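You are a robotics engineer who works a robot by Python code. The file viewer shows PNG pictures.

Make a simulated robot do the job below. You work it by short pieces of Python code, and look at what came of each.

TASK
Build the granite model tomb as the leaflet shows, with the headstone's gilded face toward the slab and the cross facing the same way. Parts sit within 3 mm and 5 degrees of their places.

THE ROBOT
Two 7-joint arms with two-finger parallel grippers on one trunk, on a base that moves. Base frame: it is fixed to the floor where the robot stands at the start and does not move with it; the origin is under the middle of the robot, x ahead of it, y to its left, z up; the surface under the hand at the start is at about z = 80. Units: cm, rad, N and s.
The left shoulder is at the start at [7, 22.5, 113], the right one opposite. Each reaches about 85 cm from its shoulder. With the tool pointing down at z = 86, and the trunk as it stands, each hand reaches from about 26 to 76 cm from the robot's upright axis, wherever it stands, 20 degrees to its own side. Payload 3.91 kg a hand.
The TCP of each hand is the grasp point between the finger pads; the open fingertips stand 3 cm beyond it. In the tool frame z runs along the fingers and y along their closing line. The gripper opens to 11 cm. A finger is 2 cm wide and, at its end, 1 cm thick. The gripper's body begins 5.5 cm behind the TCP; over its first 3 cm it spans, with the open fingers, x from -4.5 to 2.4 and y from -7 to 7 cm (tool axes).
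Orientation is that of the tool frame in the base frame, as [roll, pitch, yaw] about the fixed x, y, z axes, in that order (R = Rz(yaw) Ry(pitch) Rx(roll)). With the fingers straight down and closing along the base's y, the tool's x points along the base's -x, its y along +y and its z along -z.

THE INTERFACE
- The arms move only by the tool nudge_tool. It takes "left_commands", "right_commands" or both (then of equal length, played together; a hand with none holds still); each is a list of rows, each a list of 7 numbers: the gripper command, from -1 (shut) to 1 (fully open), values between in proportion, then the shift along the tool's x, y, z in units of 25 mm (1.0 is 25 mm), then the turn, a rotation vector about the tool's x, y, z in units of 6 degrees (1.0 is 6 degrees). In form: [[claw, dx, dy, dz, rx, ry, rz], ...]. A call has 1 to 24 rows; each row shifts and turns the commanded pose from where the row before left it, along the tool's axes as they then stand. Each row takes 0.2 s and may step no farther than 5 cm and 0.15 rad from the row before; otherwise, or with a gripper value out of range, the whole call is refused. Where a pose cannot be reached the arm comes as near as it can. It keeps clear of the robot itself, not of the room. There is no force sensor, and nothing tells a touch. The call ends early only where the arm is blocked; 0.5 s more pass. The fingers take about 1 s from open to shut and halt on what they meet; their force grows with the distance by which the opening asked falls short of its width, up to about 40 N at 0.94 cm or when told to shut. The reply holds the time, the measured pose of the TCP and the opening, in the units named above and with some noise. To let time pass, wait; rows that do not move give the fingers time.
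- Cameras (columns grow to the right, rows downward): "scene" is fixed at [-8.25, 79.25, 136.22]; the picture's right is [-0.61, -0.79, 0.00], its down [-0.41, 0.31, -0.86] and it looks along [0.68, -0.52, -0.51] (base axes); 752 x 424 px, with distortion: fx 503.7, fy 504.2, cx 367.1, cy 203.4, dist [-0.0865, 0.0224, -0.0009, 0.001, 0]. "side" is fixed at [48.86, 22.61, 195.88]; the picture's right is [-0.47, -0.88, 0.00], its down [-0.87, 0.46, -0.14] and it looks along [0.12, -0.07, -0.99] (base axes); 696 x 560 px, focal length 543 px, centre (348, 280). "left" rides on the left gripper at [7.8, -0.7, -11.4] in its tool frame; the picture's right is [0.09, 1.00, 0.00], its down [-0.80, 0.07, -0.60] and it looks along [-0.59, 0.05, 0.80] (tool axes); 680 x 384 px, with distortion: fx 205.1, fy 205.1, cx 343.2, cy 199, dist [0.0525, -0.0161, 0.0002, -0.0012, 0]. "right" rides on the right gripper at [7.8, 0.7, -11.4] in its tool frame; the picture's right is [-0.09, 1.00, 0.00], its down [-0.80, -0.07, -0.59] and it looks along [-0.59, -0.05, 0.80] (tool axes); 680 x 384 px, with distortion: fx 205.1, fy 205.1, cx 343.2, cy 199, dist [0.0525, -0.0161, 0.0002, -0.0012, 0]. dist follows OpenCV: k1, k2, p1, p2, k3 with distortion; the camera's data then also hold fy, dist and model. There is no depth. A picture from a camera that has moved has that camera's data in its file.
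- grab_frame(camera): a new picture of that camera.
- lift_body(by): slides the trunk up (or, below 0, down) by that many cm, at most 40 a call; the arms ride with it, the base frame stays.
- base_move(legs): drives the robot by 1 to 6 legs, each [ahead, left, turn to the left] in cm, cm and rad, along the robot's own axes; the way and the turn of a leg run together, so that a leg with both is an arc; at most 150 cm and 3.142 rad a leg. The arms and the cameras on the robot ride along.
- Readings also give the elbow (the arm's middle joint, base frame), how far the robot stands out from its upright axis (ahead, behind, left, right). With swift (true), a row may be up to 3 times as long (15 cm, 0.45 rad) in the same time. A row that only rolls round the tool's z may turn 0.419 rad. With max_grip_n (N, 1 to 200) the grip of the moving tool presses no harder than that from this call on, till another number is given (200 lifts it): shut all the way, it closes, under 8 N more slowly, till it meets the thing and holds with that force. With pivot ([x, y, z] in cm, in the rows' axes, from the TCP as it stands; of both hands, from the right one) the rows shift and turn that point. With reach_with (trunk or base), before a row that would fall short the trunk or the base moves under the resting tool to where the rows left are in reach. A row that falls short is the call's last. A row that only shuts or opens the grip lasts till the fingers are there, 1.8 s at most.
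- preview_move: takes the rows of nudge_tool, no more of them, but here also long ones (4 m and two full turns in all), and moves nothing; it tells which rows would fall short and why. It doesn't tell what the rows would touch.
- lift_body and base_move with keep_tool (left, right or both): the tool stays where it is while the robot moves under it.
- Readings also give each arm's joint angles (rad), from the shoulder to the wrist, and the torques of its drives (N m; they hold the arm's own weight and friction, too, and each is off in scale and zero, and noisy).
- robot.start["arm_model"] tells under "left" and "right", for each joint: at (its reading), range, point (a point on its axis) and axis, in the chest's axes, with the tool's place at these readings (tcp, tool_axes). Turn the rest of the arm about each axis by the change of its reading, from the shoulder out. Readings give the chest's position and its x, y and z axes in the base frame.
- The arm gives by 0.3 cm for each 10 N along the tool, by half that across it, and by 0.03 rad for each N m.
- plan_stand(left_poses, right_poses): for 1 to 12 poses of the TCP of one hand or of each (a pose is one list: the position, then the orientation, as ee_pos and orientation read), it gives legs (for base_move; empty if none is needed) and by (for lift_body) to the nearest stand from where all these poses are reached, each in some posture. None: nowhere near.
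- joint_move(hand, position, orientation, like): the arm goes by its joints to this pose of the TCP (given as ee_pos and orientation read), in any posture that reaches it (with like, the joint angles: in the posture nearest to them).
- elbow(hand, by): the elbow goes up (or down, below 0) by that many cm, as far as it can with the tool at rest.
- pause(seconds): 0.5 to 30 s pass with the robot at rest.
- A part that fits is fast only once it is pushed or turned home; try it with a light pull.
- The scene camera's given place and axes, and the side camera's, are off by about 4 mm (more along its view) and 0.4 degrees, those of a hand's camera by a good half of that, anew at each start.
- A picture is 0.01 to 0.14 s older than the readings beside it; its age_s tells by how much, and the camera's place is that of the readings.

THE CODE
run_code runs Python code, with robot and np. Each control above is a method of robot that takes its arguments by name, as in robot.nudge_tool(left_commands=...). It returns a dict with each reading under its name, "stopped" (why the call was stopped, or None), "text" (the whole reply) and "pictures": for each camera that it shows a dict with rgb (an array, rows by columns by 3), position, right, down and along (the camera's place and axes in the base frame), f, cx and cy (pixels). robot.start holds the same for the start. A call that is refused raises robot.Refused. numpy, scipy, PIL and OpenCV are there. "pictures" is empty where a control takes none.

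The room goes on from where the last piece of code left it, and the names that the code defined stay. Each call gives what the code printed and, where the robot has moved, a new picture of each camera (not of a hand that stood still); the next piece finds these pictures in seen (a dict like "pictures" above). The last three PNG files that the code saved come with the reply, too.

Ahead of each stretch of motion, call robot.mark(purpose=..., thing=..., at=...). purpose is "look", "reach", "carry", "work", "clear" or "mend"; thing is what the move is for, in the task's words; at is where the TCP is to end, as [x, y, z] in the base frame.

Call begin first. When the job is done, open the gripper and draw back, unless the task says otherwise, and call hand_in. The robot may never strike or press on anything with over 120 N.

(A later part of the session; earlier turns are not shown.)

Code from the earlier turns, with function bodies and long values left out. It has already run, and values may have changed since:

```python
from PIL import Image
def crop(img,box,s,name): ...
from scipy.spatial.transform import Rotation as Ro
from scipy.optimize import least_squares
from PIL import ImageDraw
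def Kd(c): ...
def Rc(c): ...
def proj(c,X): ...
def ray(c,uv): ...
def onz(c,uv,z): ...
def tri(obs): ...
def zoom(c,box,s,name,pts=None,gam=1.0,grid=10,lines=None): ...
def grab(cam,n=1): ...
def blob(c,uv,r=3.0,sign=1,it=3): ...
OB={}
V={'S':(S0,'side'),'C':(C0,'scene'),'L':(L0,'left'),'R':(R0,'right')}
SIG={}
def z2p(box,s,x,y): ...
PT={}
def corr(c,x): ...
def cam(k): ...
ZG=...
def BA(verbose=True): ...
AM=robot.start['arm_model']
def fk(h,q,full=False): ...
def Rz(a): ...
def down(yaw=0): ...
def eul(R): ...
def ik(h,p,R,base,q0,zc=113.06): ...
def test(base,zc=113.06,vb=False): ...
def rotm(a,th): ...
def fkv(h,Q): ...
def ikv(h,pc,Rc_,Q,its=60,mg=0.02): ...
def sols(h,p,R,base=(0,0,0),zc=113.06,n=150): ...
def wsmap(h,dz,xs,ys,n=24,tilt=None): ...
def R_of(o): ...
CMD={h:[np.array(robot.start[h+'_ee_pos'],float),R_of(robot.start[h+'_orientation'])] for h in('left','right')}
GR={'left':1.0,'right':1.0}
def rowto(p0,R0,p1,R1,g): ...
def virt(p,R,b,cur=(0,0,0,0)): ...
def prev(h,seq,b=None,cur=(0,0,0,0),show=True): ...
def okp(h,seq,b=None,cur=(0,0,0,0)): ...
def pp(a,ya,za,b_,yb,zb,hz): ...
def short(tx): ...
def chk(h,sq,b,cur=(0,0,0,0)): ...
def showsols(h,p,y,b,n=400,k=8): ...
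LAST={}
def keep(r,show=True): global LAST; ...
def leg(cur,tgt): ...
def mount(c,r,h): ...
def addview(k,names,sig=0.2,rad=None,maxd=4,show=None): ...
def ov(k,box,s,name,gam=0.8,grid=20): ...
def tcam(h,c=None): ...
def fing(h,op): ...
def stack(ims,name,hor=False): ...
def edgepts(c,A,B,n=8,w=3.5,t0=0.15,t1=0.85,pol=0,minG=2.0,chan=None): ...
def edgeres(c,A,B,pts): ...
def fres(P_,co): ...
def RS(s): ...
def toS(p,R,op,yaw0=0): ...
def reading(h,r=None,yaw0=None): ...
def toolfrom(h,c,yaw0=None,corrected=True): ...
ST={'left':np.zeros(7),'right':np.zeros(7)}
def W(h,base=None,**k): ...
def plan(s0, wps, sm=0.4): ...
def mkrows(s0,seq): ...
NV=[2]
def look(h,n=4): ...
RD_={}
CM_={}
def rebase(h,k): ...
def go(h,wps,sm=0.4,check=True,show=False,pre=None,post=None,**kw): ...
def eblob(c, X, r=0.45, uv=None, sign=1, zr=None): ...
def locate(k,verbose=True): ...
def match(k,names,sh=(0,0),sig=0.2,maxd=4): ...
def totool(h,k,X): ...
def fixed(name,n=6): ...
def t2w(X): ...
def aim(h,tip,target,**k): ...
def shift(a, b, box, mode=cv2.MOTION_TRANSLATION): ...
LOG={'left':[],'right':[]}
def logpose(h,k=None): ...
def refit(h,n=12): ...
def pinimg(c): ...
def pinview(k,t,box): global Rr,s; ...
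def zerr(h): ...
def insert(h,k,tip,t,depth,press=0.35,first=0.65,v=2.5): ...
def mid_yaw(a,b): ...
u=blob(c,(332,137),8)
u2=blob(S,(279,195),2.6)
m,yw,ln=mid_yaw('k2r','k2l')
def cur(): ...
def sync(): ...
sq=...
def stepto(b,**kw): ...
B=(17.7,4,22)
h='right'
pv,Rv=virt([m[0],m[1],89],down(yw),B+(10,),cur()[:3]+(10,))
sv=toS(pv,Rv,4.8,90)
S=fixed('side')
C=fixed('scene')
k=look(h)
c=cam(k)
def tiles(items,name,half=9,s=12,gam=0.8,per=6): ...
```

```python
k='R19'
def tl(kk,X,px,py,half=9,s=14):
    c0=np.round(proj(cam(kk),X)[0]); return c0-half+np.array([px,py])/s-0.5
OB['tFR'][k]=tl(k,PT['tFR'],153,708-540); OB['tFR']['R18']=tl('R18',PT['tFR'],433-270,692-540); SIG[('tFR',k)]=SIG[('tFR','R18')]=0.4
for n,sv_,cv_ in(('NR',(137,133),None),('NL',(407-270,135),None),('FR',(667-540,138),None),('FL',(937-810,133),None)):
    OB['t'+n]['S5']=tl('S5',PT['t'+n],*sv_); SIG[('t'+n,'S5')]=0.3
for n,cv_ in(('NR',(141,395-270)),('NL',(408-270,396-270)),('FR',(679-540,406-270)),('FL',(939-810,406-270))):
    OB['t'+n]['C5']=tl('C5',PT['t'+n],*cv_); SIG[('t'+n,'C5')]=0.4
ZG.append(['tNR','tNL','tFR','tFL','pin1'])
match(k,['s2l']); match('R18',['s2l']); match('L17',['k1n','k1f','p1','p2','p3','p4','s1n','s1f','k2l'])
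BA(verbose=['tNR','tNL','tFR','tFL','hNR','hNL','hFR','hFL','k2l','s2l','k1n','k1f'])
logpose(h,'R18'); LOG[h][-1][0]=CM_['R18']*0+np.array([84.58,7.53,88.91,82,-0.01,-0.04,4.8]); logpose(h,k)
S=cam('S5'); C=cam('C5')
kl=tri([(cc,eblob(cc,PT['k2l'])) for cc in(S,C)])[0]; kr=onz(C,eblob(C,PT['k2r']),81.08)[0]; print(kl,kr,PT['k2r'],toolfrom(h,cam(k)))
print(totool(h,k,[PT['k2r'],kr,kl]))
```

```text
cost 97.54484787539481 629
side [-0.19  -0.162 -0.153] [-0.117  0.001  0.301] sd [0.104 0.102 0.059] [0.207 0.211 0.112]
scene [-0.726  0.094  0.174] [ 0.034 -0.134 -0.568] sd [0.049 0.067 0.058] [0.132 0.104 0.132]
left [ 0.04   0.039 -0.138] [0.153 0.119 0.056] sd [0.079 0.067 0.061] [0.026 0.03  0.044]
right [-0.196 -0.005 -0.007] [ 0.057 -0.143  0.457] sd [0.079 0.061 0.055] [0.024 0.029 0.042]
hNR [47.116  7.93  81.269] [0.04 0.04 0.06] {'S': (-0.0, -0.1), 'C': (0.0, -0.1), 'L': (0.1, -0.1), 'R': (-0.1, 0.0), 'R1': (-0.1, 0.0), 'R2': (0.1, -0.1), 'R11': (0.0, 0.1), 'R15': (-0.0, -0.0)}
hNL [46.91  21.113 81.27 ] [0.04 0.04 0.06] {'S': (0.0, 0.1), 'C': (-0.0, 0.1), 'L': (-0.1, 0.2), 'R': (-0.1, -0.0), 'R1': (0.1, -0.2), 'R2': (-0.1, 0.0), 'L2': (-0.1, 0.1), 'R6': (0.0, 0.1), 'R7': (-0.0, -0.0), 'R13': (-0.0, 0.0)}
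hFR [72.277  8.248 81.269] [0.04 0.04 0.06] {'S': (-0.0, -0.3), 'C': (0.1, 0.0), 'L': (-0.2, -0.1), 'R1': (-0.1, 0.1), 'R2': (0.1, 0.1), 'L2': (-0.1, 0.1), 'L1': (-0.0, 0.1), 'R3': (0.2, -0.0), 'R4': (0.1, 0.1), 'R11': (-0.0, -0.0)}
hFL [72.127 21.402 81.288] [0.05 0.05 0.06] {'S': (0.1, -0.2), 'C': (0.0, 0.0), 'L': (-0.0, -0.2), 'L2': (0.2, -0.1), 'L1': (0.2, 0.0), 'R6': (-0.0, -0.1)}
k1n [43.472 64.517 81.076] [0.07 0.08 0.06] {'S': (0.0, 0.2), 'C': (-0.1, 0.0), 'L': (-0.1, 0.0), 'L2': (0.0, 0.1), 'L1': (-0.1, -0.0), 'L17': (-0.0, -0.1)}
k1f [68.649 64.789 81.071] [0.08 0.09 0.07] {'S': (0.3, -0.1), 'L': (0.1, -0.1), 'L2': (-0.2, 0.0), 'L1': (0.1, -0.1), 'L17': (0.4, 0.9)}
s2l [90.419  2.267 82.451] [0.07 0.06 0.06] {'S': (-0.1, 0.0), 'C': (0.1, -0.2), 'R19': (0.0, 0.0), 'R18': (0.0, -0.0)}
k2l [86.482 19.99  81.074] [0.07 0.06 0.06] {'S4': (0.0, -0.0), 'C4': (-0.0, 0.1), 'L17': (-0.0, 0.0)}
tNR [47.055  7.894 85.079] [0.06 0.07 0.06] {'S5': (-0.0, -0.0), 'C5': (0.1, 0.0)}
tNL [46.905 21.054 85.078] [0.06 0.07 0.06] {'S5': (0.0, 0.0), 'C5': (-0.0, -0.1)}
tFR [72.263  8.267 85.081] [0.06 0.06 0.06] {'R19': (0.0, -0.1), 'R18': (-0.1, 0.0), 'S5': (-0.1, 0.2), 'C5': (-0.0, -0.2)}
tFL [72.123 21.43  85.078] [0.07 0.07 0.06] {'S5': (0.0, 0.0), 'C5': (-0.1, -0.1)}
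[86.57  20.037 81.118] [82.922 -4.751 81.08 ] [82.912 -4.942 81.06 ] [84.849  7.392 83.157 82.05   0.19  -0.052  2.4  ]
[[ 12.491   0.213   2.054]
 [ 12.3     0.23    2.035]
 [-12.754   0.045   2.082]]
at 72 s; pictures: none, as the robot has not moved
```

```python
def baredges(h,k,hw,zt,x0=9,x1=-3.5,w=4,chan=(1,-0.5,-0.5),n=14):
    c=tcam(h,V[k][0]); out=[]
    for s_ in(-1,1):
        pts=edgepts(c,(x0,s_*hw,zt),(x1,s_*hw,zt),n=n,w=w,t0=0,t1=1,chan=chan,minG=1)
        X=np.array([onz(c,p[1],zt)[0] for p in pts]); 
        f=least_squares(lambda a:(a[0]+a[1]*X[:,0]-X[:,1])/0.02,[s_*hw,0],loss='cauchy').x; out.append(f); print(s_,f.round(4),(X[:,1]-f[0]-f[1]*X[:,0]).round(2))
    m_=(out[0]+out[1])/2; print('centre y %.3f slope deg %.2f width %.2f'%(m_[0],np.degrees(m_[1]),out[1][0]-out[0][0])); return m_
e0=baredges(h,'R19',1.3,0.7)
HA=np.array([12.44,e0[0]+e0[1]*12.44,2.08]); HB=np.array([-12.75,e0[0]-e0[1]*12.75,2.08]); print(HA,HB)
tm,tyw,_=mid_yaw('tNR','tFR'); print(tm,tyw)
MID=(HA+HB)/2+[0,0,1.4]
P2=dict(yaw=180+tyw+np.degrees(e0[1]),tilt=(0,0))
robot.mark(purpose='carry',thing='first long kerb',at=[tm[0],tm[1],84.8])
r=go(h,[(W(h,z=85),6),(W(h,z=90.3),12),(W(h,p=[80,7.6,91.2],yaw=95,tilt=(0,0)),16),(aim(h,MID,tm+[0.5,0,2.8],**P2),16),(aim(h,MID,tm+[0,0,2.3],**P2),6),(aim(h,MID,tm+[0,0,0.7],**P2),4)])
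k=look(h); c=cam(k); print(k,RD_[k],toolfrom(h,c)); V['S6']=(grab('side',6),'side'); V['C6']=(grab('scene',6),'scene')
e1=baredges(h,k,1.3,0.7)
s=toolfrom(h,c); Rr=RS(s)
tiles([(kk,[t2w(H),PT[n]]) for kk in('S6','C6') for H,n in((HA,'tFR'),(HB,'tNR'))],'a.png',half=14,s=12,per=4)
```

```text
-1 [-1.189  0.001] [ 0.01 -0.    0.   -0.01  0.01 -0.   -0.02 -0.01  0.    0.02  0.   -0.12  0.  ]
1 [1.211 0.002] [ 0.01 -0.    0.01  0.03 -0.   -0.   -0.01  0.   -0.02 -0.03 -0.05  0.    0.02  0.01]
centre y 0.011 slope deg 0.07 width 2.40
[12.44   0.027  2.08 ] [-12.75   -0.005   2.08 ]
[59.659  8.081 85.08 ] 0.8474864966021741
right rows 21 t 77.5 cmd [ 59.81   8.09  89.26 180.92   0.     0.     0.  ] read-cmd [ 0.08  0.12 -0.06  0.05 -0.09 -0.06  2.4 ] q [ 1.85  0.52 -2.15  1.99 -1.08  0.05  0.2 ] tq [14.67, -0.08, 7.54, -1.63, 0.0, -0.16, -0.06]
R20 [ 59.89    8.21   89.2   180.974  -0.09   -0.059   2.4  ] [ 59.809   8.215  89.319 181.086  -0.033  -0.007   2.4  ]
-1 [-1.194  0.001] [ 0.   -0.01  0.01 -0.   -0.01  0.01  0.01  0.   -0.01 -0.    0.   -0.06 -0.    0.01]
1 [1.175 0.005] [ 0.    0.   -0.    0.01  0.    0.   -0.01 -0.01  0.01 -0.03 -0.02  0.    0.08  0.04]
centre y -0.010 slope deg 0.19 width 2.37
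at 78 s; pictures: scene, right, side, a.png
```

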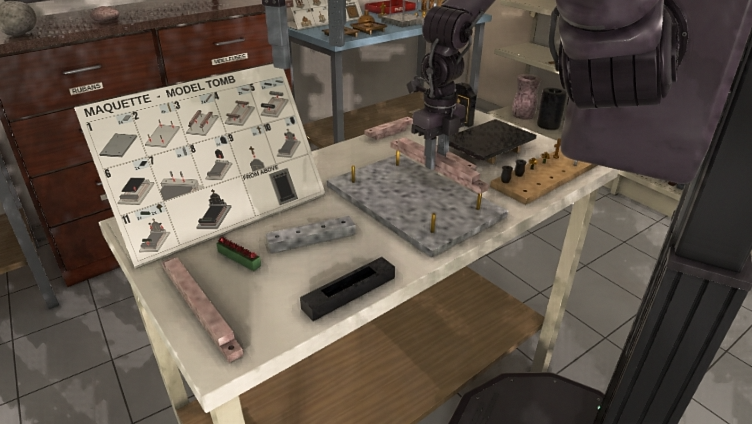

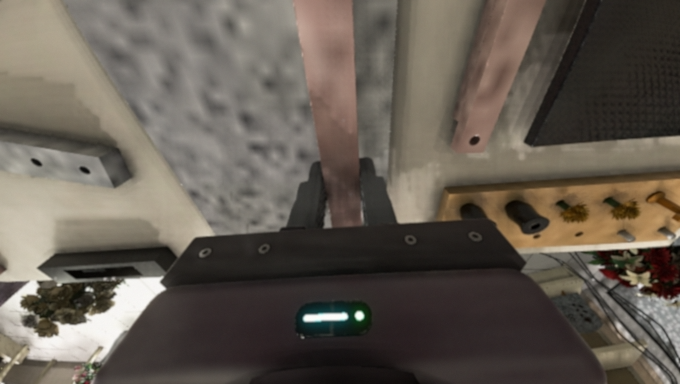

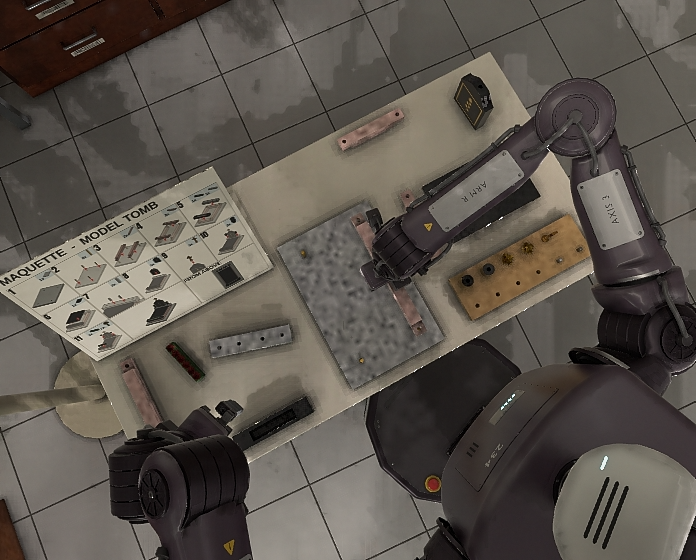

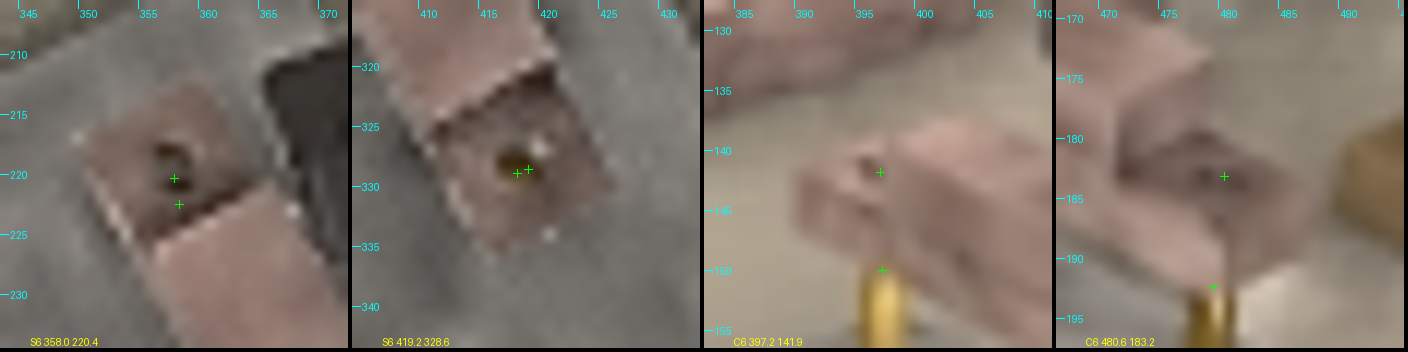

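```python
k='R20'; match(k,['s1n','p1','p2','th2','th3']); locate(k); logpose(h,k); c=cam(k); s=toolfrom(h,c); Rr=RS(s)
def boxsegs(x0,x1,y0,y1,z,vert=None):
    P4=[(x0,y0,z),(x1,y0,z),(x1,y1,z),(x0,y1,z)]; return [(P4[i],P4[(i+1)%4]) for i in range(4)]
def pose(p):  # x,y,z,yaw,pitch,roll in degrees
    p=np.r_[p,np.zeros(6-len(p))]; R=Ro.from_euler('ZYX',p[3:6],degrees=True).as_matrix(); return lambda X:np.array(X,float)@R.T+p[:3]
KL=boxsegs(-11.4,11.4,-1.2,1.2,2.8)+boxsegs(11.4,13.8,-1.2,1.2,1.4)+boxsegs(-13.8,-11.4,-1.2,1.2,1.4)+boxsegs(-13.8,13.8,-1.2,1.2,0)
def overlay(cc,segs,p,box,sc,gam=0.8,pts=None):
    T=pose(p); return zoom(cc,box,sc,None,gam=gam,lines=[proj(cc,T(np.linspace(a,b,6))) for a,b in segs],pts=None if pts is None else proj(cc,pts),grid=10)
A_,B_=t2w(HA),t2w(HB); mm=(A_+B_)/2; p0=np.r_[mm-[0,0,1.4],np.degrees(np.arctan2(*(A_-B_)[[1,0]])),0,0]; print(A_,B_,PT['tFR'],PT['tNR'],p0)
S=cam('S6'); C=cam('C6')
stack([overlay(S,KL[:12],p0,(345,205,385,245),12),overlay(S,KL[:12],p0,(395,300,435,340),12)],'a.png',True)
stack([overlay(C,KL,p0,(384,130,424,170),14),overlay(C,KL,p0,(455,160,495,200),14)],'b.png',True)
```

```text
no match th2 [496.481 237.135] None
R20 corr [-0.09  0.21  0.12] [-0.07 -0.12 -0.21] res {'p1': (-0.0, -0.1), 'p2': (0.1, 0.1), 's1n': (-0.1, -0.4), 'th3': (0.0, 2.3)} 
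  tool [ 60.02   8.22  89.43 181.11  -0.27   0.1    2.4 ]
[72.451  8.428 87.323] [47.265  7.969 87.368] [72.263  8.267 85.081] [47.055  7.894 85.079] [59.858  8.199 85.946  1.043  0.     0.   ]
at 78 s; pictures: a.png, b.png
```

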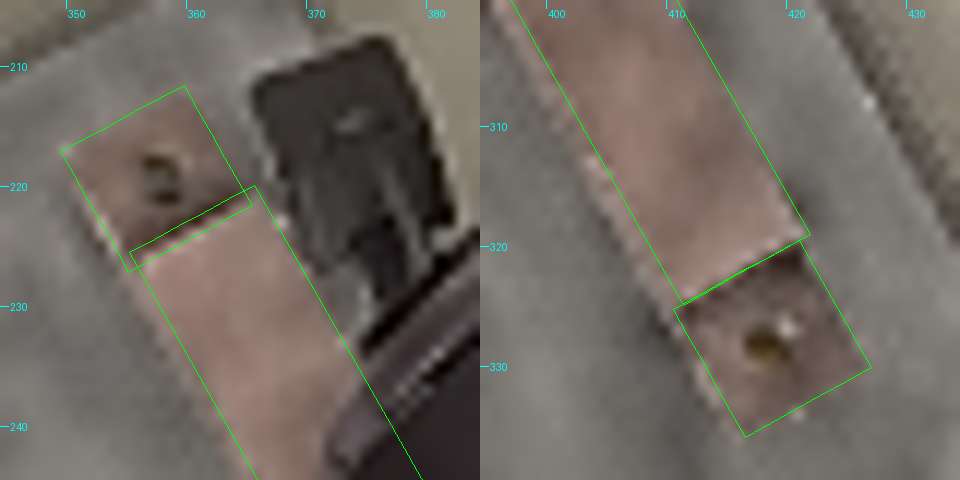

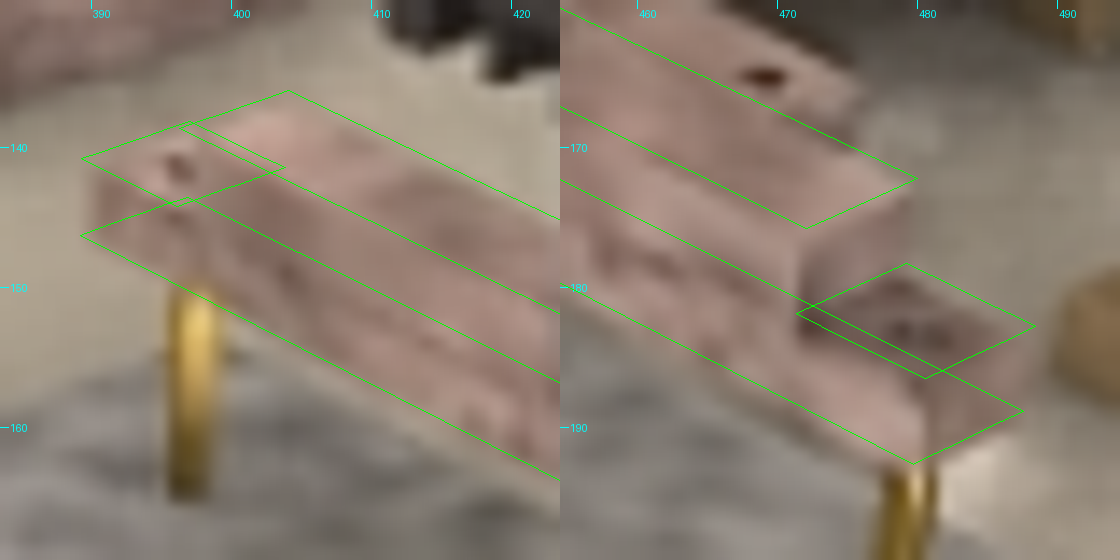

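```python
OB['th3'].pop('R20'); locate('R20'); LOG[h][-1][1]=toolfrom(h,cam('R20'))
def fitmodel(items,p0,prior,its=3,w=2.5,verbose=True,sig=0.25):
    # items: (cam, A, B, kwargs); p0 pose (6) ; prior sigmas (6)
    p=np.array(p0,float); p0=p.copy(); prior=np.array(prior,float)
    for it in range(its):
        T=pose(p); E=[edgepts(cc,T(A),T(B),**{**dict(w=w if it==0 else min(w,2.0)),**kw}) for cc,A,B,kw in items]
        def f(q):
            T=pose(q); return np.concatenate([edgeres(cc,T(A),T(B),e)/sig/np.sqrt(max(1,len(e)/3)) for (cc,A,B,kw),e in zip(items,E)]+[(q-p0)/prior])
        r=least_squares(f,p,loss='soft_l1',x_scale=prior); p=r.x
    T=pose(p)
    if verbose:
        print('fit',p.round(3),'sd',np.sqrt(np.diag(np.linalg.inv(r.jac.T@r.jac))).round(2))
        print('  ',['%d:%.1f'%(len(e),np.median(edgeres(cc,T(A),T(B),e))) if e else '-' for (cc,A,B,kw),e in zip(items,E)])
    return p
PK=dict(chan=(1,-0.5,-0.5),minG=0.8)
def kerbitems(S,C,sv=((5,11),(-11,-5)),hl=13.75,hw=1.17):
    it=[]
    for sx in(-1,1):
        it.append((S,(sx*hl,-hw,1.4),(sx*hl,hw,1.4),dict(n=4,t0=.25,t1=.75,**PK)))
    for a,b in sv:
        it.append((S,(a,-hw,2.8),(b,-hw,2.8),dict(n=8,**PK))); it.append((S,(a,hw,0.1),(b,hw,0.1),dict(n=8,**PK)))
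    it+=[(C,(-11,hw,0),(-4,hw,0),dict(n=8,**PK)),(C,(4,hw,0),(11,hw,0),dict(n=8,**PK)),(C,(hl,hw,0.2),(hl,hw,1.2),dict(n=3,**PK)),(C,(-hl,-hw,0.2),(-hl,-hw,1.2),dict(n=3,**PK)),(C,(7,-hw,2.8),(11,-hw,2.8),dict(n=5,**PK))]
    return it
pk=fitmodel(kerbitems(S,C,sv=((8,11),(-11,-6))),p0,[.2,.2,.2,.4,.4,.1])
s=toolfrom(h,cam('R20')); Rr=RS(s); print(t2w(HA),t2w(HB),pose(pk)([(12.6,0,1.4),(-12.6,0,1.4)]))
```

```text
R20 corr [0.02 0.04 0.01] [ 0.04 -0.13 -0.15] res {'p1': (-0.2, -0.0), 'p2': (0.2, 0.0), 's1n': (0.0, -0.0)} 
  tool [ 60.     8.15  89.36 181.1   -0.07  -0.03   2.4 ]
fit [59.852  8.099 85.64   0.838 -0.181 -0.029] sd [0.03 0.02 0.03 0.1  0.19 0.11]
   ['4:-0.5', '4:0.4', '8:-0.1', '8:0.4', '8:-0.1', '8:0.1', '8:-0.0', '7:-0.3', '3:-0.1', '3:0.1', '5:0.2']
[72.441  8.364 87.285] [47.255  7.913 87.275] [[72.446  8.284 87.08 ]
 [47.249  7.915 87.001]]
at 78 s; pictures: none, as the robot has not moved
```

```python
def lower(h,d,gap,total,dyaw=0,press=0.3,first=0.7,e0=None,v=3,lim=0.38):
    b=ST[h].copy(); e0=zerr(h) if e0 is None else e0; y=b[3]+dyaw
    go(h,[(W(h,b,d=[d[0],d[1],-gap*0.35],yaw=y),1.5),(W(h,b,d=[d[0],d[1],-gap-first],yaw=y),2)])
    e=zerr(h)-e0; print('err at entry',e.round(2))
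    if e[2]>lim: raise RuntimeError('not entered')
    go(h,[(W(h,b,d=[d[0],d[1],-total-press],yaw=y),v)])
    e=zerr(h)-e0; print('err at end',e.round(2)); return e
e=lower(h,(-0.18,-0.03),0.7,4.55,dyaw=-0.05)
k=look(h); match(k,['s1n','p1','p2']); locate(k); S=fixed('side'); C=fixed('scene')
pk=np.r_[59.69,8.09,81.27,0.75,0,0]
stack([overlay(C,KL,pk,(384,140,424,180),12),overlay(C,KL,pk,(455,180,495,220),12)],'b.png',True)
```

```text
right rows 6 t 79.4 cmd [ 59.63   8.06  87.86 180.87   0.     0.     0.  ] read-cmd [ 0.02  0.14 -0.07  0.1  -0.09 -0.06  2.4 ] q [ 1.82  0.51 -2.16  1.97 -1.06  0.02  0.19] tq [15.06, 0.33, 7.72, -1.19, 0.03, -0.19, -0.07]
err at entry [-0.1   0.06 -0.04]
right rows 8 t 81.5 cmd [ 59.63   8.06  84.41 180.87   0.     0.     0.  ] read-cmd [ 0.09  0.04  0.53 -0.01 -0.09  0.17  2.4 ] q [ 1.72  0.51 -2.15  1.91 -1.04 -0.04  0.15] tq [12.72, -0.11, 5.92, -1.43, 0.46, -0.4, -0.11]
err at end [ 0.02 -0.11  0.45]
no match p1 [ 25.218 194.437] [ 30.315 196.436]
no match p2 [-24.789 186.163] None
R21 corr [ 0.02 -0.   -0.02] [-0.02 -0.18 -0.  ] res {'s1n': (-0.0, -0.0)} 
  tool [ 59.8    8.07  84.68 181.    -0.02   0.01   2.4 ]
at 81 s; pictures: scene, right, side, b.png
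```

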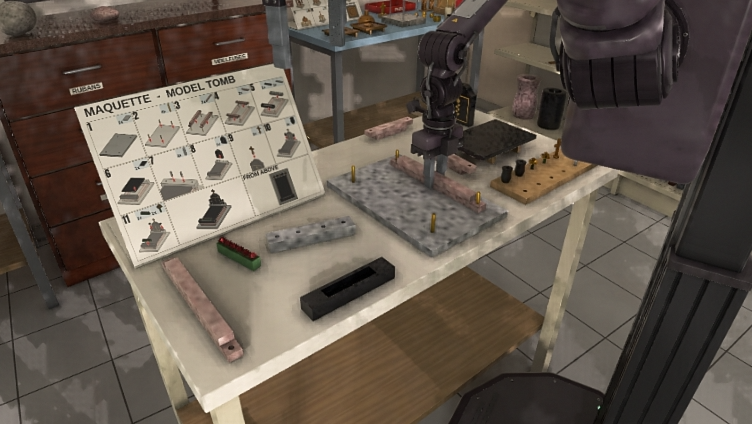

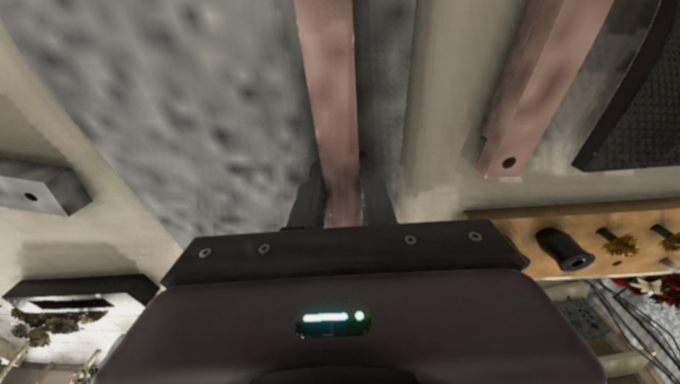

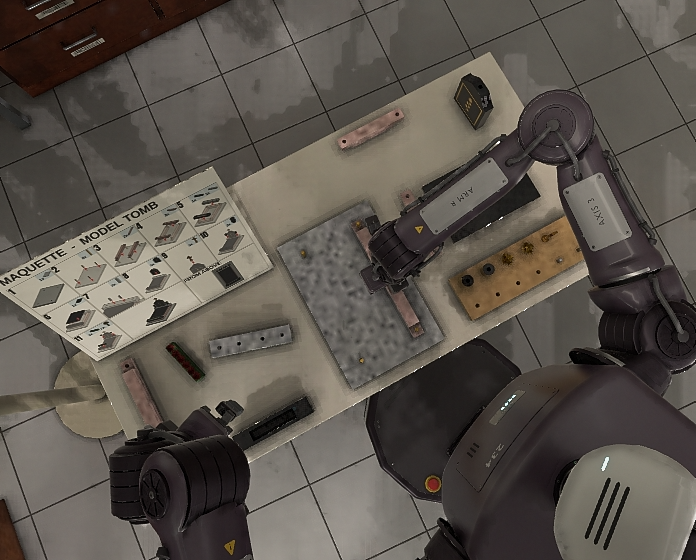

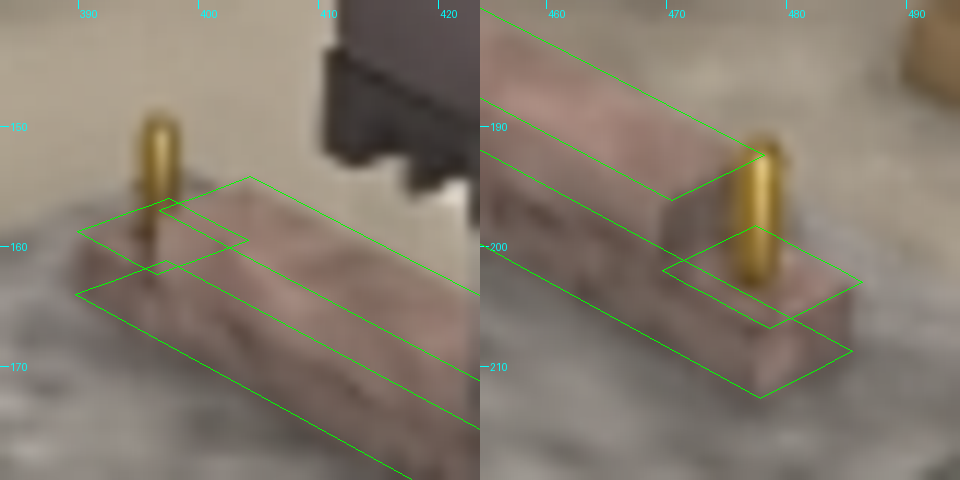

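```python
refit(h)
m1,yw1,ln=mid_yaw('s1n','s1f'); print(m1,yw1,ln)
robot.mark(purpose='clear',thing='first long kerb',at=[m1[0],m1[1],90])
r=go(h,[],pre=4.4)
r=go(h,[(W(h,z=88.8),8),(W(h,d=[0.6,-1.2,6.3]),14),(W(h,p=[m1[0],m1[1],90],yaw=180+yw1,tilt=(0,0)),16)])
k=look(h); match(k,['s1n','s1f']); locate(k); logpose(h,k)
V['S7']=(grab('side',6),'side'); V['C7']=(grab('scene',6),'scene')
tiles([(kk,[PT['t'+n],PT['h'+n]]) for kk in('S7','C7') for n in('NR','NL','FR','FL')],'a.png',per=4,s=14)
print('plate',shift(V['S5'][0],V['S7'][0],(300,262,345,310)),shift(V['S5'][0],V['S7'][0],(350,320,385,352)))
```

```text
refit right [0.01 0.03 0.03] [ 0.14 -0.08 -0.  ] last res [ 0.04  0.15  0.09  0.14 -0.08 -0.06]
[66.568 -3.775 82.456] -2.5575643505401917 13.151124581171507
right rows 1 t 82.3 cmd [ 59.77   7.97  84.42 180.9    0.01   0.03   4.4 ] read-cmd [-0.    0.2   0.12 -0.04 -0.1   0.14 -0.01] q [ 1.71  0.51 -2.16  1.9  -1.04 -0.04  0.14] tq [13.59, 0.06, 6.08, -0.64, 0.05, -0.15, 0.0]
right rows 10 t 85.3 cmd [ 66.57  -3.77  90.   177.44   0.     0.     4.4 ] read-cmd [-0.03  0.48 -0.11 -0.19  0.09 -0.   -0.01] q [ 1.88  0.93 -2.18  1.97 -1.16  0.03 -0.15] tq [11.94, -2.34, 6.8, -1.67, -0.01, -0.05, 0.05]
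R22 corr [ 0.02  0.01 -0.05] [-0.14 -0.11  0.04] res {'s1n': (0.1, -0.1), 's1f': (-0.1, 0.0)} 
  tool [ 66.57  -3.29  89.82 177.31   0.05  -0.01   4.39]
plate (array([-0.01,  0.01]), 0.998) (array([-0.  ,  0.01]), 0.996)
at 85 s; pictures: scene, right, side, a.png
```

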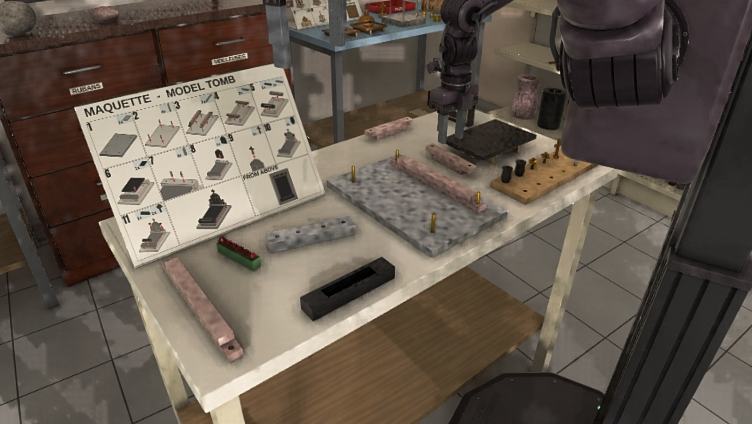

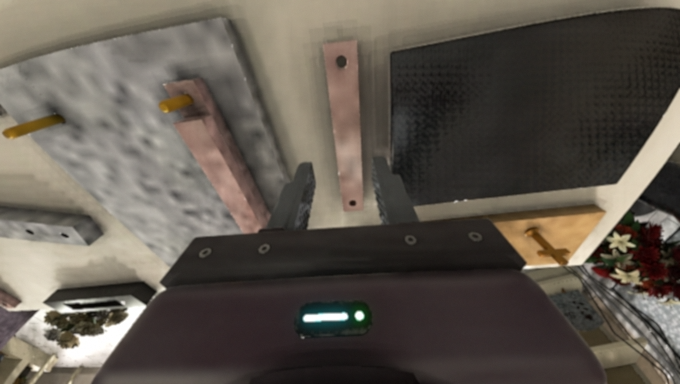

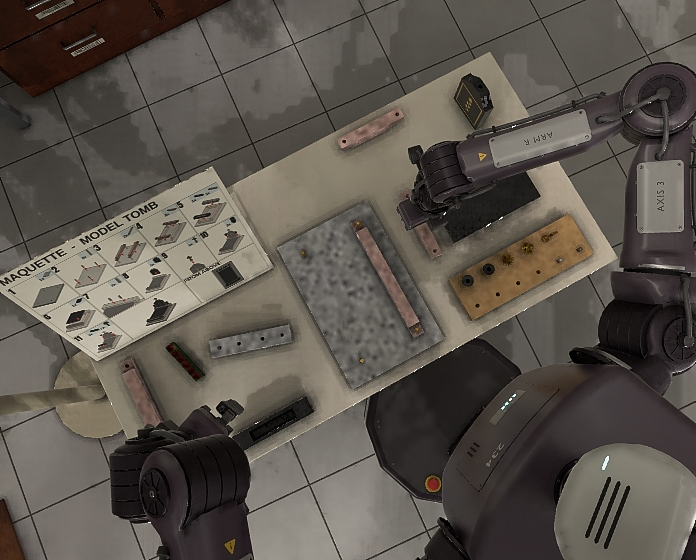

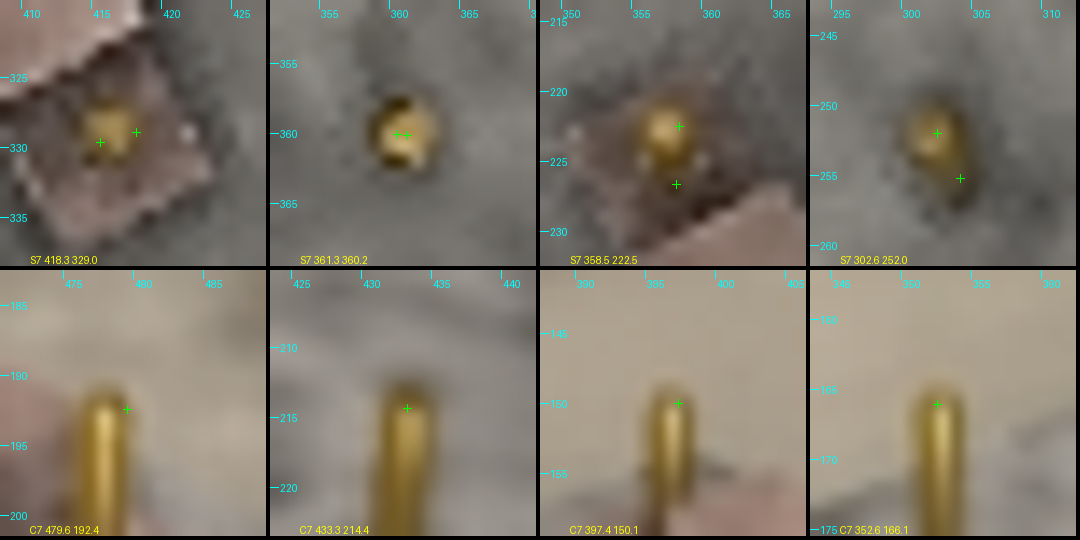

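```python
C=cam('C7'); S=cam('S7')
pk=fitmodel(kerbitems(S,C,sv=((3,11),(-11,-3))),[59.69,8.09,81.27,0.75,0,0],[.2,.2,.03,.4,.05,.05]); print(pose(pk)([(12.6,0,1.4),(-12.6,0,1.4)]))
m,yw,ln=mid_yaw('k1n','k1f'); print(m,yw,ln,[(eblob(cc,PT['k1n'])-proj(cc,PT['k1n'])[0]).round(1) for cc in(C,)],(eblob(S,PT['k1f'])-proj(S,PT['k1f'])[0]).round(1))
b=cur(); q0=np.array(LAST['left_joint angles'])
def chest2w(X): return np.array(X)@Rz(b[2]).T+Rz(b[2])@[0.4,0,0]+[b[0],b[1],113.06+b[3]]
for zt in(92,98):
    Q,pts=sols('left',(m[0],m[1],zt),down(yw),b[:3],113.06+b[3],400); lo,hi=np.array(AM['left']['range']).T
    Q=Q[(Q[:,0]>1)&(Q[:,2]<-1.5)]; mg=np.minimum(Q-lo,hi-Q).min(1); q1=Q[mg.argmax()]; print(zt,q1,mg.max())
    P_,T,pts,_=fkv('left',np.linspace(q0,q1,9)); print(np.c_[chest2w(P_),chest2w(pts[:,3]),T[:,2,2]].round(1))
```

```text
fit [59.654  8.125 81.281  0.823  0.013 -0.004] sd [0.03 0.02 0.02 0.11 0.05 0.05]
   ['4:-0.1', '4:-0.6', '8:-0.1', '8:0.1', '8:-0.2', '8:0.4', '8:0.2', '8:0.3', '3:-0.2', '3:-0.3', '5:-0.4']
[[72.254  8.306 82.679]
 [47.056  7.945 82.684]]
[56.061 64.653 81.073] 0.618449557199536 25.178619107213226 [array([ 0.1, -0.2])] [-0.3  0.2]
92 [ 1.763  0.722 -2.224  0.986 -1.202  0.405  1.49 ] 0.26384136820075277
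[[ 47.3  45.2 122.6  17.1  45.5 147.1  -1. ]
 [ 42.5  57.  123.7   9.4  48.5 143.6  -1. ]
 [ 37.3  65.1 119.    4.4  51.2 137.6  -0.9]
 [ 35.3  68.3 110.1   2.9  53.6 130.6  -0.9]
 [ 37.6  67.1 100.5   5.3  55.6 124.3  -0.8]
 [ 42.4  63.3  92.7  10.6  56.9 120.1  -0.8]
 [ 47.5  59.8  88.2  17.5  57.2 119.1  -0.8]
 [ 51.9  59.8  87.4  24.6  56.1 121.5  -0.9]
 [ 56.1  64.7  92.   30.4  53.4 126.5  -1. ]]
98 [ 1.918  0.716 -2.296  1.027 -1.28   0.475  1.483] 0.18576559392005376
[[ 47.3  45.2 122.6  17.1  45.5 147.1  -1. ]
 [ 42.1  56.9 123.9   9.   48.4 143.6  -1. ]
 [ 36.9  64.5 119.4   3.8  51.  137.5  -0.9]
 [ 35.3  67.3 110.9   2.6  53.5 130.3  -0.8]
 [ 38.2  65.7 102.    5.2  55.6 124.2  -0.8]
 [ 43.5  61.8  95.3  10.9  57.  120.6  -0.8]
 [ 48.7  58.5  91.8  18.   57.3 120.5  -0.8]
 [ 52.8  59.1  92.1  24.8  56.1 123.9  -0.9]
 [ 56.1  64.7  98.   29.8  53.1 130.   -1. ]]
at 85 s; pictures: none, as the robot has not moved
```

```python
h='left'
robot.mark(purpose='reach',thing='second long kerb',at=[m[0],m[1],83.2])
r=keep(robot.joint_move(hand='left',position=[float(m[0]),float(m[1]),95.],orientation=eul(down(yw)),like=[1.84,0.72,-2.26,1.0,-1.24,0.44,1.49]))
k=look(h); match(k,['k1n','k1f','p1','p2','p3','p4']); locate(k)
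ST[h]=np.r_[m[0],m[1],95,yw,0,0,11]; print(k,(reading(h)-ST[h]).round(2),(toolfrom(h,cam(k))-ST[h]).round(2))
```

```text
clock: 91.0
left_ee_pos: [56.06, 64.72, 95.05]
left_orientation: [-3.14, 0.0, -3.129]
left_opening: 10.98
left_joint angles: [1.855, 0.749, -2.227, 1.038, -1.269, 0.408, 1.485]
left_joint torques: [17.49, -2.55, 6.25, -2.69, -0.1, 0.04, 0.01]
left_elbow: [29.49, 53.58, 128.06]
right_ee_pos: [66.52, -3.25, 89.89]
right_orientation: [-3.139, 0.001, -0.048]
right_opening: 4.39
right_joint angles: [1.883, 0.934, -2.176, 1.976, -1.173, 0.031, -0.147]
right_joint torques: [12.25, -1.8, 6.61, -1.5, 0.02, -0.17, -0.02]
right_elbow: [58.34, -28.79, 127.47]
trunk travel left (down, up): [-72.6, 21.4]
robot x, y, heading: [17.31, 4.25, 0.383]
stands out: [63.2, 26.5, 49.5, 53.4]
chest position: [18.09, 4.05, 122.78]
chest axes: [[0.9275, 0.3738, -0.0044], [-0.3738, 0.9275, -0.0004], [0.004, 0.002, 1.0]]
no match k1n [354.201 -32.929] None
L23 corr [ 0.09 -0.09 -0.09] [-0.13 -0.17 -0.03] res {'p1': (-0.0, 0.1), 'p2': (-0.1, -0.2), 'p3': (-0.0, 0.1), 'p4': (0.2, 0.2), 'k1f': (-0.1, -0.3)} 
  tool [56.   64.61 94.95  0.77 -0.1   0.12 10.98]
L23 [-0.    0.07  0.05  0.1  -0.09 -0.   -0.02] [-0.06 -0.04 -0.05  0.15 -0.1   0.12 -0.02]
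at 91 s; pictures: scene, left, side
```

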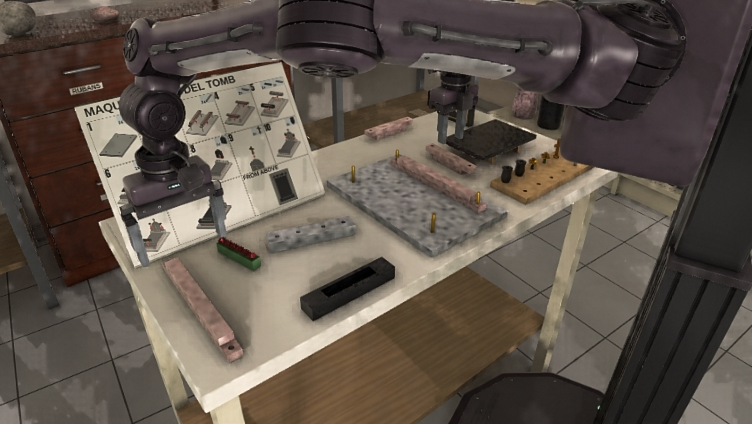

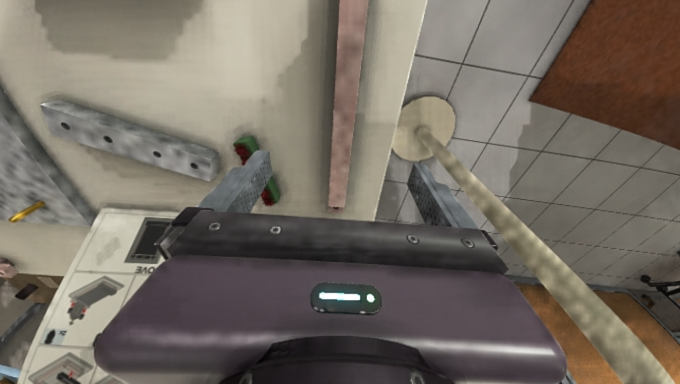

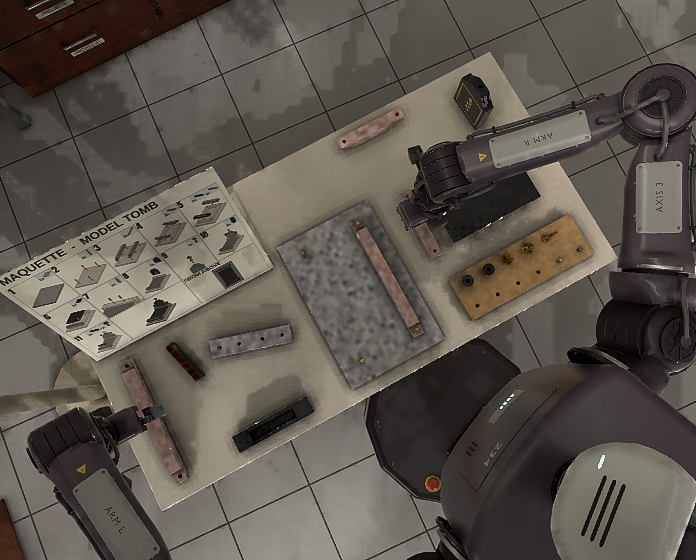

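```python
OB['k1f'].pop('L23'); OB['k1f'].pop('L17'); locate('L23'); logpose(h,'L23')
r=go(h,[(W(h,z=87,op=4.6),12),(W(h,z=83.15,op=4.4),6)])
C=fixed('scene'); dd=eblob(C,PT['k1n'])-proj(C,PT['k1n'])[0]; print(dd); assert np.abs(dd).max()<1
r=go(h,[],pre=0)
k=look(h); c=cam(k); print(k,RD_[k]); match(k,['p1','p2','p3','p4'],maxd=6); locate(k); logpose(h,k)
C=fixed('scene'); S=fixed('side'); print(eblob(C,PT['k1n'])-proj(C,PT['k1n'])[0],[eblob(S,PT[n])-proj(S,PT[n])[0] for n in('k1n','k1f')])
print(totool(h,k,[PT['k1n'],PT['k1f']])); e0=baredges(h,k,1.2,0.7)
```

```text
L23 corr [ 0.04 -0.04  0.  ] [-0.09 -0.12 -0.13] res {'p1': (0.0, 0.2), 'p2': (-0.1, -0.2), 'p3': (-0.1, 0.0), 'p4': (0.1, -0.0)} 
  tool [55.98 64.66 95.06  0.72 -0.01  0.08 10.98]
left rows 9 t 93.3 cmd [56.06 64.65 83.15  0.62  0.    0.    4.4 ] read-cmd [ 0.04 -0.09  0.02  0.1   0.09  0.23  0.08] q [ 1.57  0.69 -2.19  0.9  -1.06  0.37  1.51] tq [17.25, -0.37, 5.08, -3.09, -0.01, 0.13, -0.05]
[ 0.136 -0.128]
left rows 1 t 94.2 cmd [56.06 64.65 83.15  0.62  0.    0.    0.  ] read-cmd [ 0.06 -0.06 -0.01  0.1  -0.04  0.23  2.39] q [ 1.57  0.68 -2.19  0.89 -1.06  0.37  1.5 ] tq [17.23, 0.91, 5.17, -2.28, -0.3, 0.03, -0.01]
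L24 [56.12  64.59  83.14   0.722 -0.037  0.229  2.39 ]
no match p1 [-56.005 181.854] None
no match p2 [-25.092 196.901] None
L24 corr [ 0.02 -0.04  0.03] [ 0.08 -0.13 -0.17] res {'p3': (-0.2, -0.2), 'p4': (0.2, 0.1)} 
  tool [55.84 64.7  83.27  0.71  0.04  0.27  2.39]
[ 0.494 -0.571] [array([ 0.494, -0.474]), array([ 0.368, -0.018])]
[[ 12.362  -0.033   2.248]
 [-12.816  -0.072   2.133]]
-1 [-1.2 -0. ] [-0.   -0.   -0.01  0.    0.    0.01  0.   -0.03  0.    0.02  0.01 -0.02 -0.06]
1 [ 1.219 -0.002] [-0.01  0.01 -0.01  0.    0.    0.01 -0.01 -0.    0.   -0.01  0.    0.13]
centre y 0.010 slope deg -0.07 width 2.42
at 94 s; pictures: scene, left, side
```

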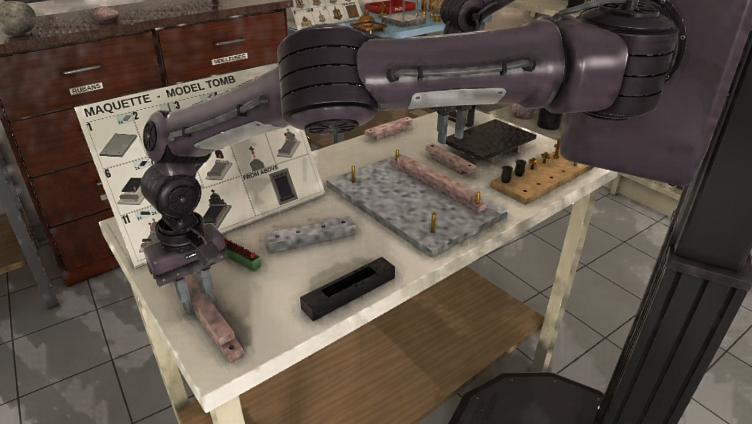

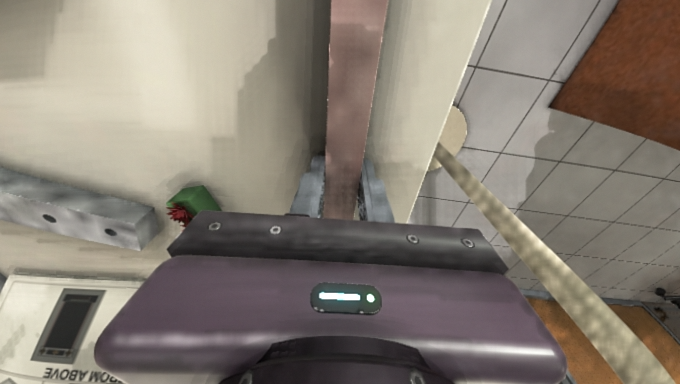

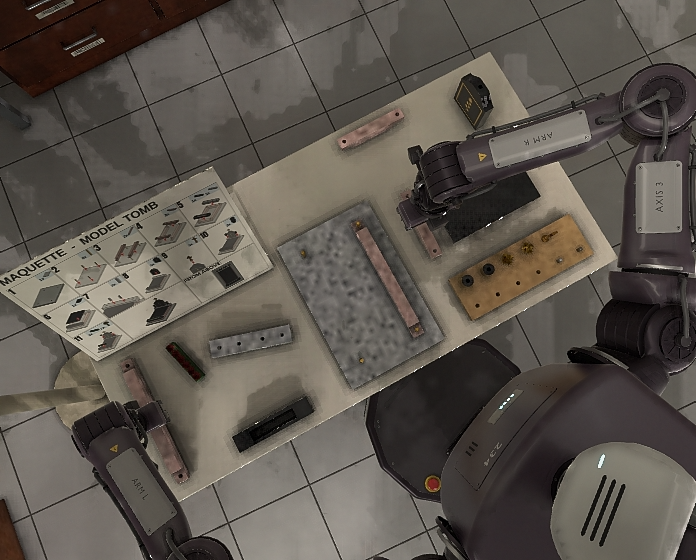

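```python
HA=np.array([12.48,0.0,2.15]); HB=np.array([-12.70,0.02,2.15]); MID=(HA+HB)/2+[0,0,1.4]
tm,tyw,_=mid_yaw('tNL','tFL'); hm,hyw,_=mid_yaw('hNL','hFL'); tm[:2]=(tm[:2]+hm[:2])/2; tyw=(tyw+hyw)/2; print(tm,tyw)
P2=dict(yaw=tyw-0.1,tilt=(0,-0.2))
robot.mark(purpose='carry',thing='second long kerb',at=[tm[0],tm[1],84.8])
r=go(h,[(W(h,z=85),6),(W(h,z=90,y=63.5),12),(W(h,p=[56.5,57,91.3]),18),(aim(h,MID,tm+[-0.1,1.2,2.8],**P2),20),(aim(h,MID,tm+[0,0,2.2],**P2),6),(aim(h,MID,tm+[0,0,0.7],**P2),4)])
k=look(h); c=cam(k); print(k,RD_[k],toolfrom(h,c)); V['S8']=(grab('side',6),'side'); V['C8']=(grab('scene',6),'scene')
match(k,['p1','p2','p3','p4'],maxd=6); locate(k); logpose(h,k); c=cam(k)
s=toolfrom(h,c); Rr=RS(s); S=cam('S8'); C=cam('C8')
A_,B_=t2w(HB),t2w(HA); mm=(A_+B_)/2; p0=np.r_[mm-[0,0,1.4],np.degrees(np.arctan2(*(A_-B_)[[1,0]])),0,0]; print(A_,B_,PT['tFL'],PT['tNL'],p0)
stack([overlay(S,KL[:12],p0,(285,235,325,275),9),overlay(S,KL[:12],p0,(335,332,375,372),9),overlay(C,KL,p0,(338,143,378,183),9),overlay(C,KL,p0,(408,186,448,226),9)],'b.png',True)
```

```text
[59.516 21.25  85.078] 0.7560965863725223
left rows 20 t 99.3 cmd [59.39 21.24 89.33  0.66  0.   -0.2   0.  ] read-cmd [-0.1   0.04 -0.14  0.01 -0.26  0.03  2.4 ] q [ 1.64  0.2  -1.91  1.59 -1.24  0.06  2.59] tq [17.47, 0.99, 9.03, -0.11, 0.02, 0.02, -0.07]
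L25 [59.29  21.28  89.19   0.664 -0.261 -0.175  2.4  ] [59.372 21.278 89.176  0.717 -0.149 -0.059  2.4  ]
L25 corr [-0.    0.03  0.  ] [-0.06 -0.04 -0.07] res {'p1': (-0.1, 0.1), 'p2': (0.0, -0.2), 'p3': (-0.0, -0.1), 'p4': (0.1, 0.2)} 
  tool [59.3  21.21 89.21  0.73 -0.13 -0.06  2.4 ]
[72.006 21.39  87.075] [46.828 21.048 87.05 ] [72.123 21.43  85.078] [46.905 21.054 85.078] [59.417 21.219 85.663  0.777  0.     0.   ]
at 99 s; pictures: scene, left, side, b.png
```

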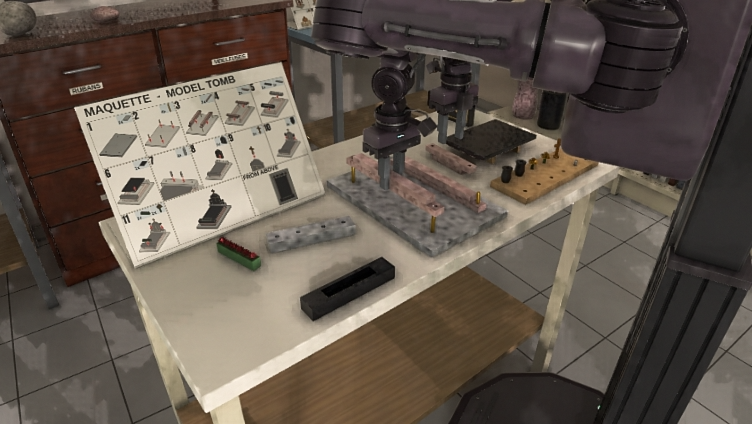

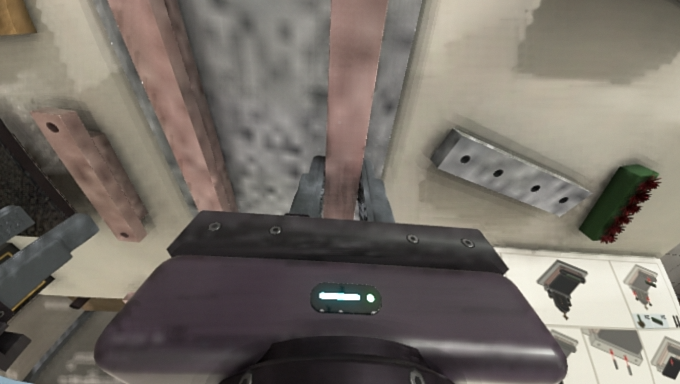

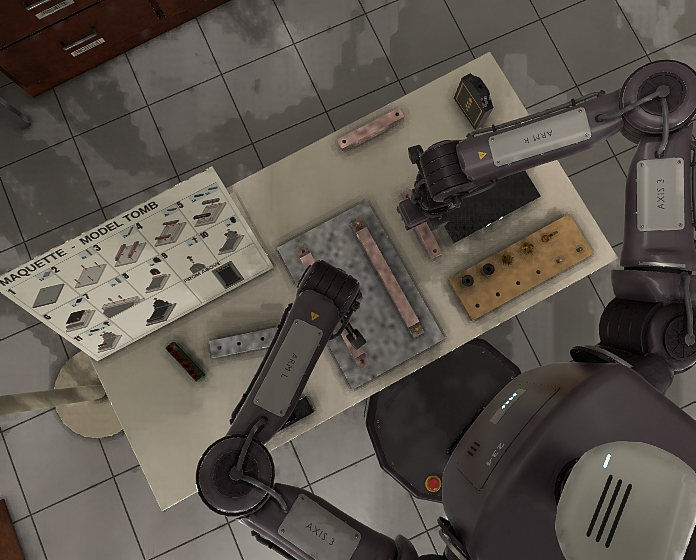

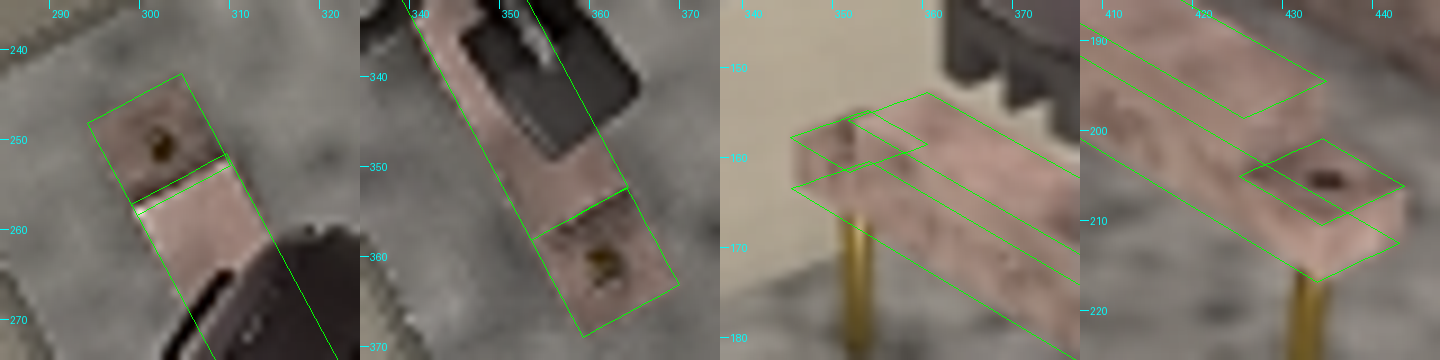

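```python
hl,hw=13.75,1.17
it=[(S,(sx*hl,-hw,1.4),(sx*hl,hw,1.4),dict(n=4,t0=.25,t1=.75,**PK)) for sx in(-1,1)]
for sy in(-1,1):
    it+=[(S,(11.6,sy*hw,1.4),(13.6,sy*hw,1.4),dict(n=4,**PK)),(S,(-11.6,sy*hw,1.4),(-13.6,sy*hw,1.4),dict(n=4,**PK))]
it+=[(C,(-11,hw,0),(-4,hw,0),dict(n=8,**PK)),(C,(4,hw,0),(11,hw,0),dict(n=8,**PK)),(C,(hl,hw,0.2),(hl,hw,1.2),dict(n=3,**PK)),(C,(-hl,-hw,0.2),(-hl,-hw,1.2),dict(n=3,**PK)),(C,(7,-hw,2.8),(11,-hw,2.8),dict(n=5,**PK))]
pk=fitmodel(it,p0,[.2,.2,.2,.4,.4,.1]); print(pose(pk)([(12.6,0,1.4),(-12.6,0,1.4)]))
print(tri([(S,eblob(S,B_)),(C,eblob(C,B_))]),onz(S,eblob(S,A_),87.05))
```

```text
fit [59.32  21.216 85.808  0.819 -0.397 -0.006] sd [0.02 0.02 0.03 0.08 0.19 0.1 ]
   ['4:-0.1', '4:0.4', '4:0.0', '4:-0.3', '4:-0.1', '4:0.4', '8:-0.0', '8:-0.1', '3:0.2', '3:0.1', '5:0.0']
[[71.909 21.396 87.295]
 [46.712 21.036 87.121]]
(array([46.802, 21.003, 87.082]), array([ 0.254,  0.08 , -0.249, -0.013])) [[71.678 21.361 87.05 ]]
at 99 s; pictures: none, as the robot has not moved
```

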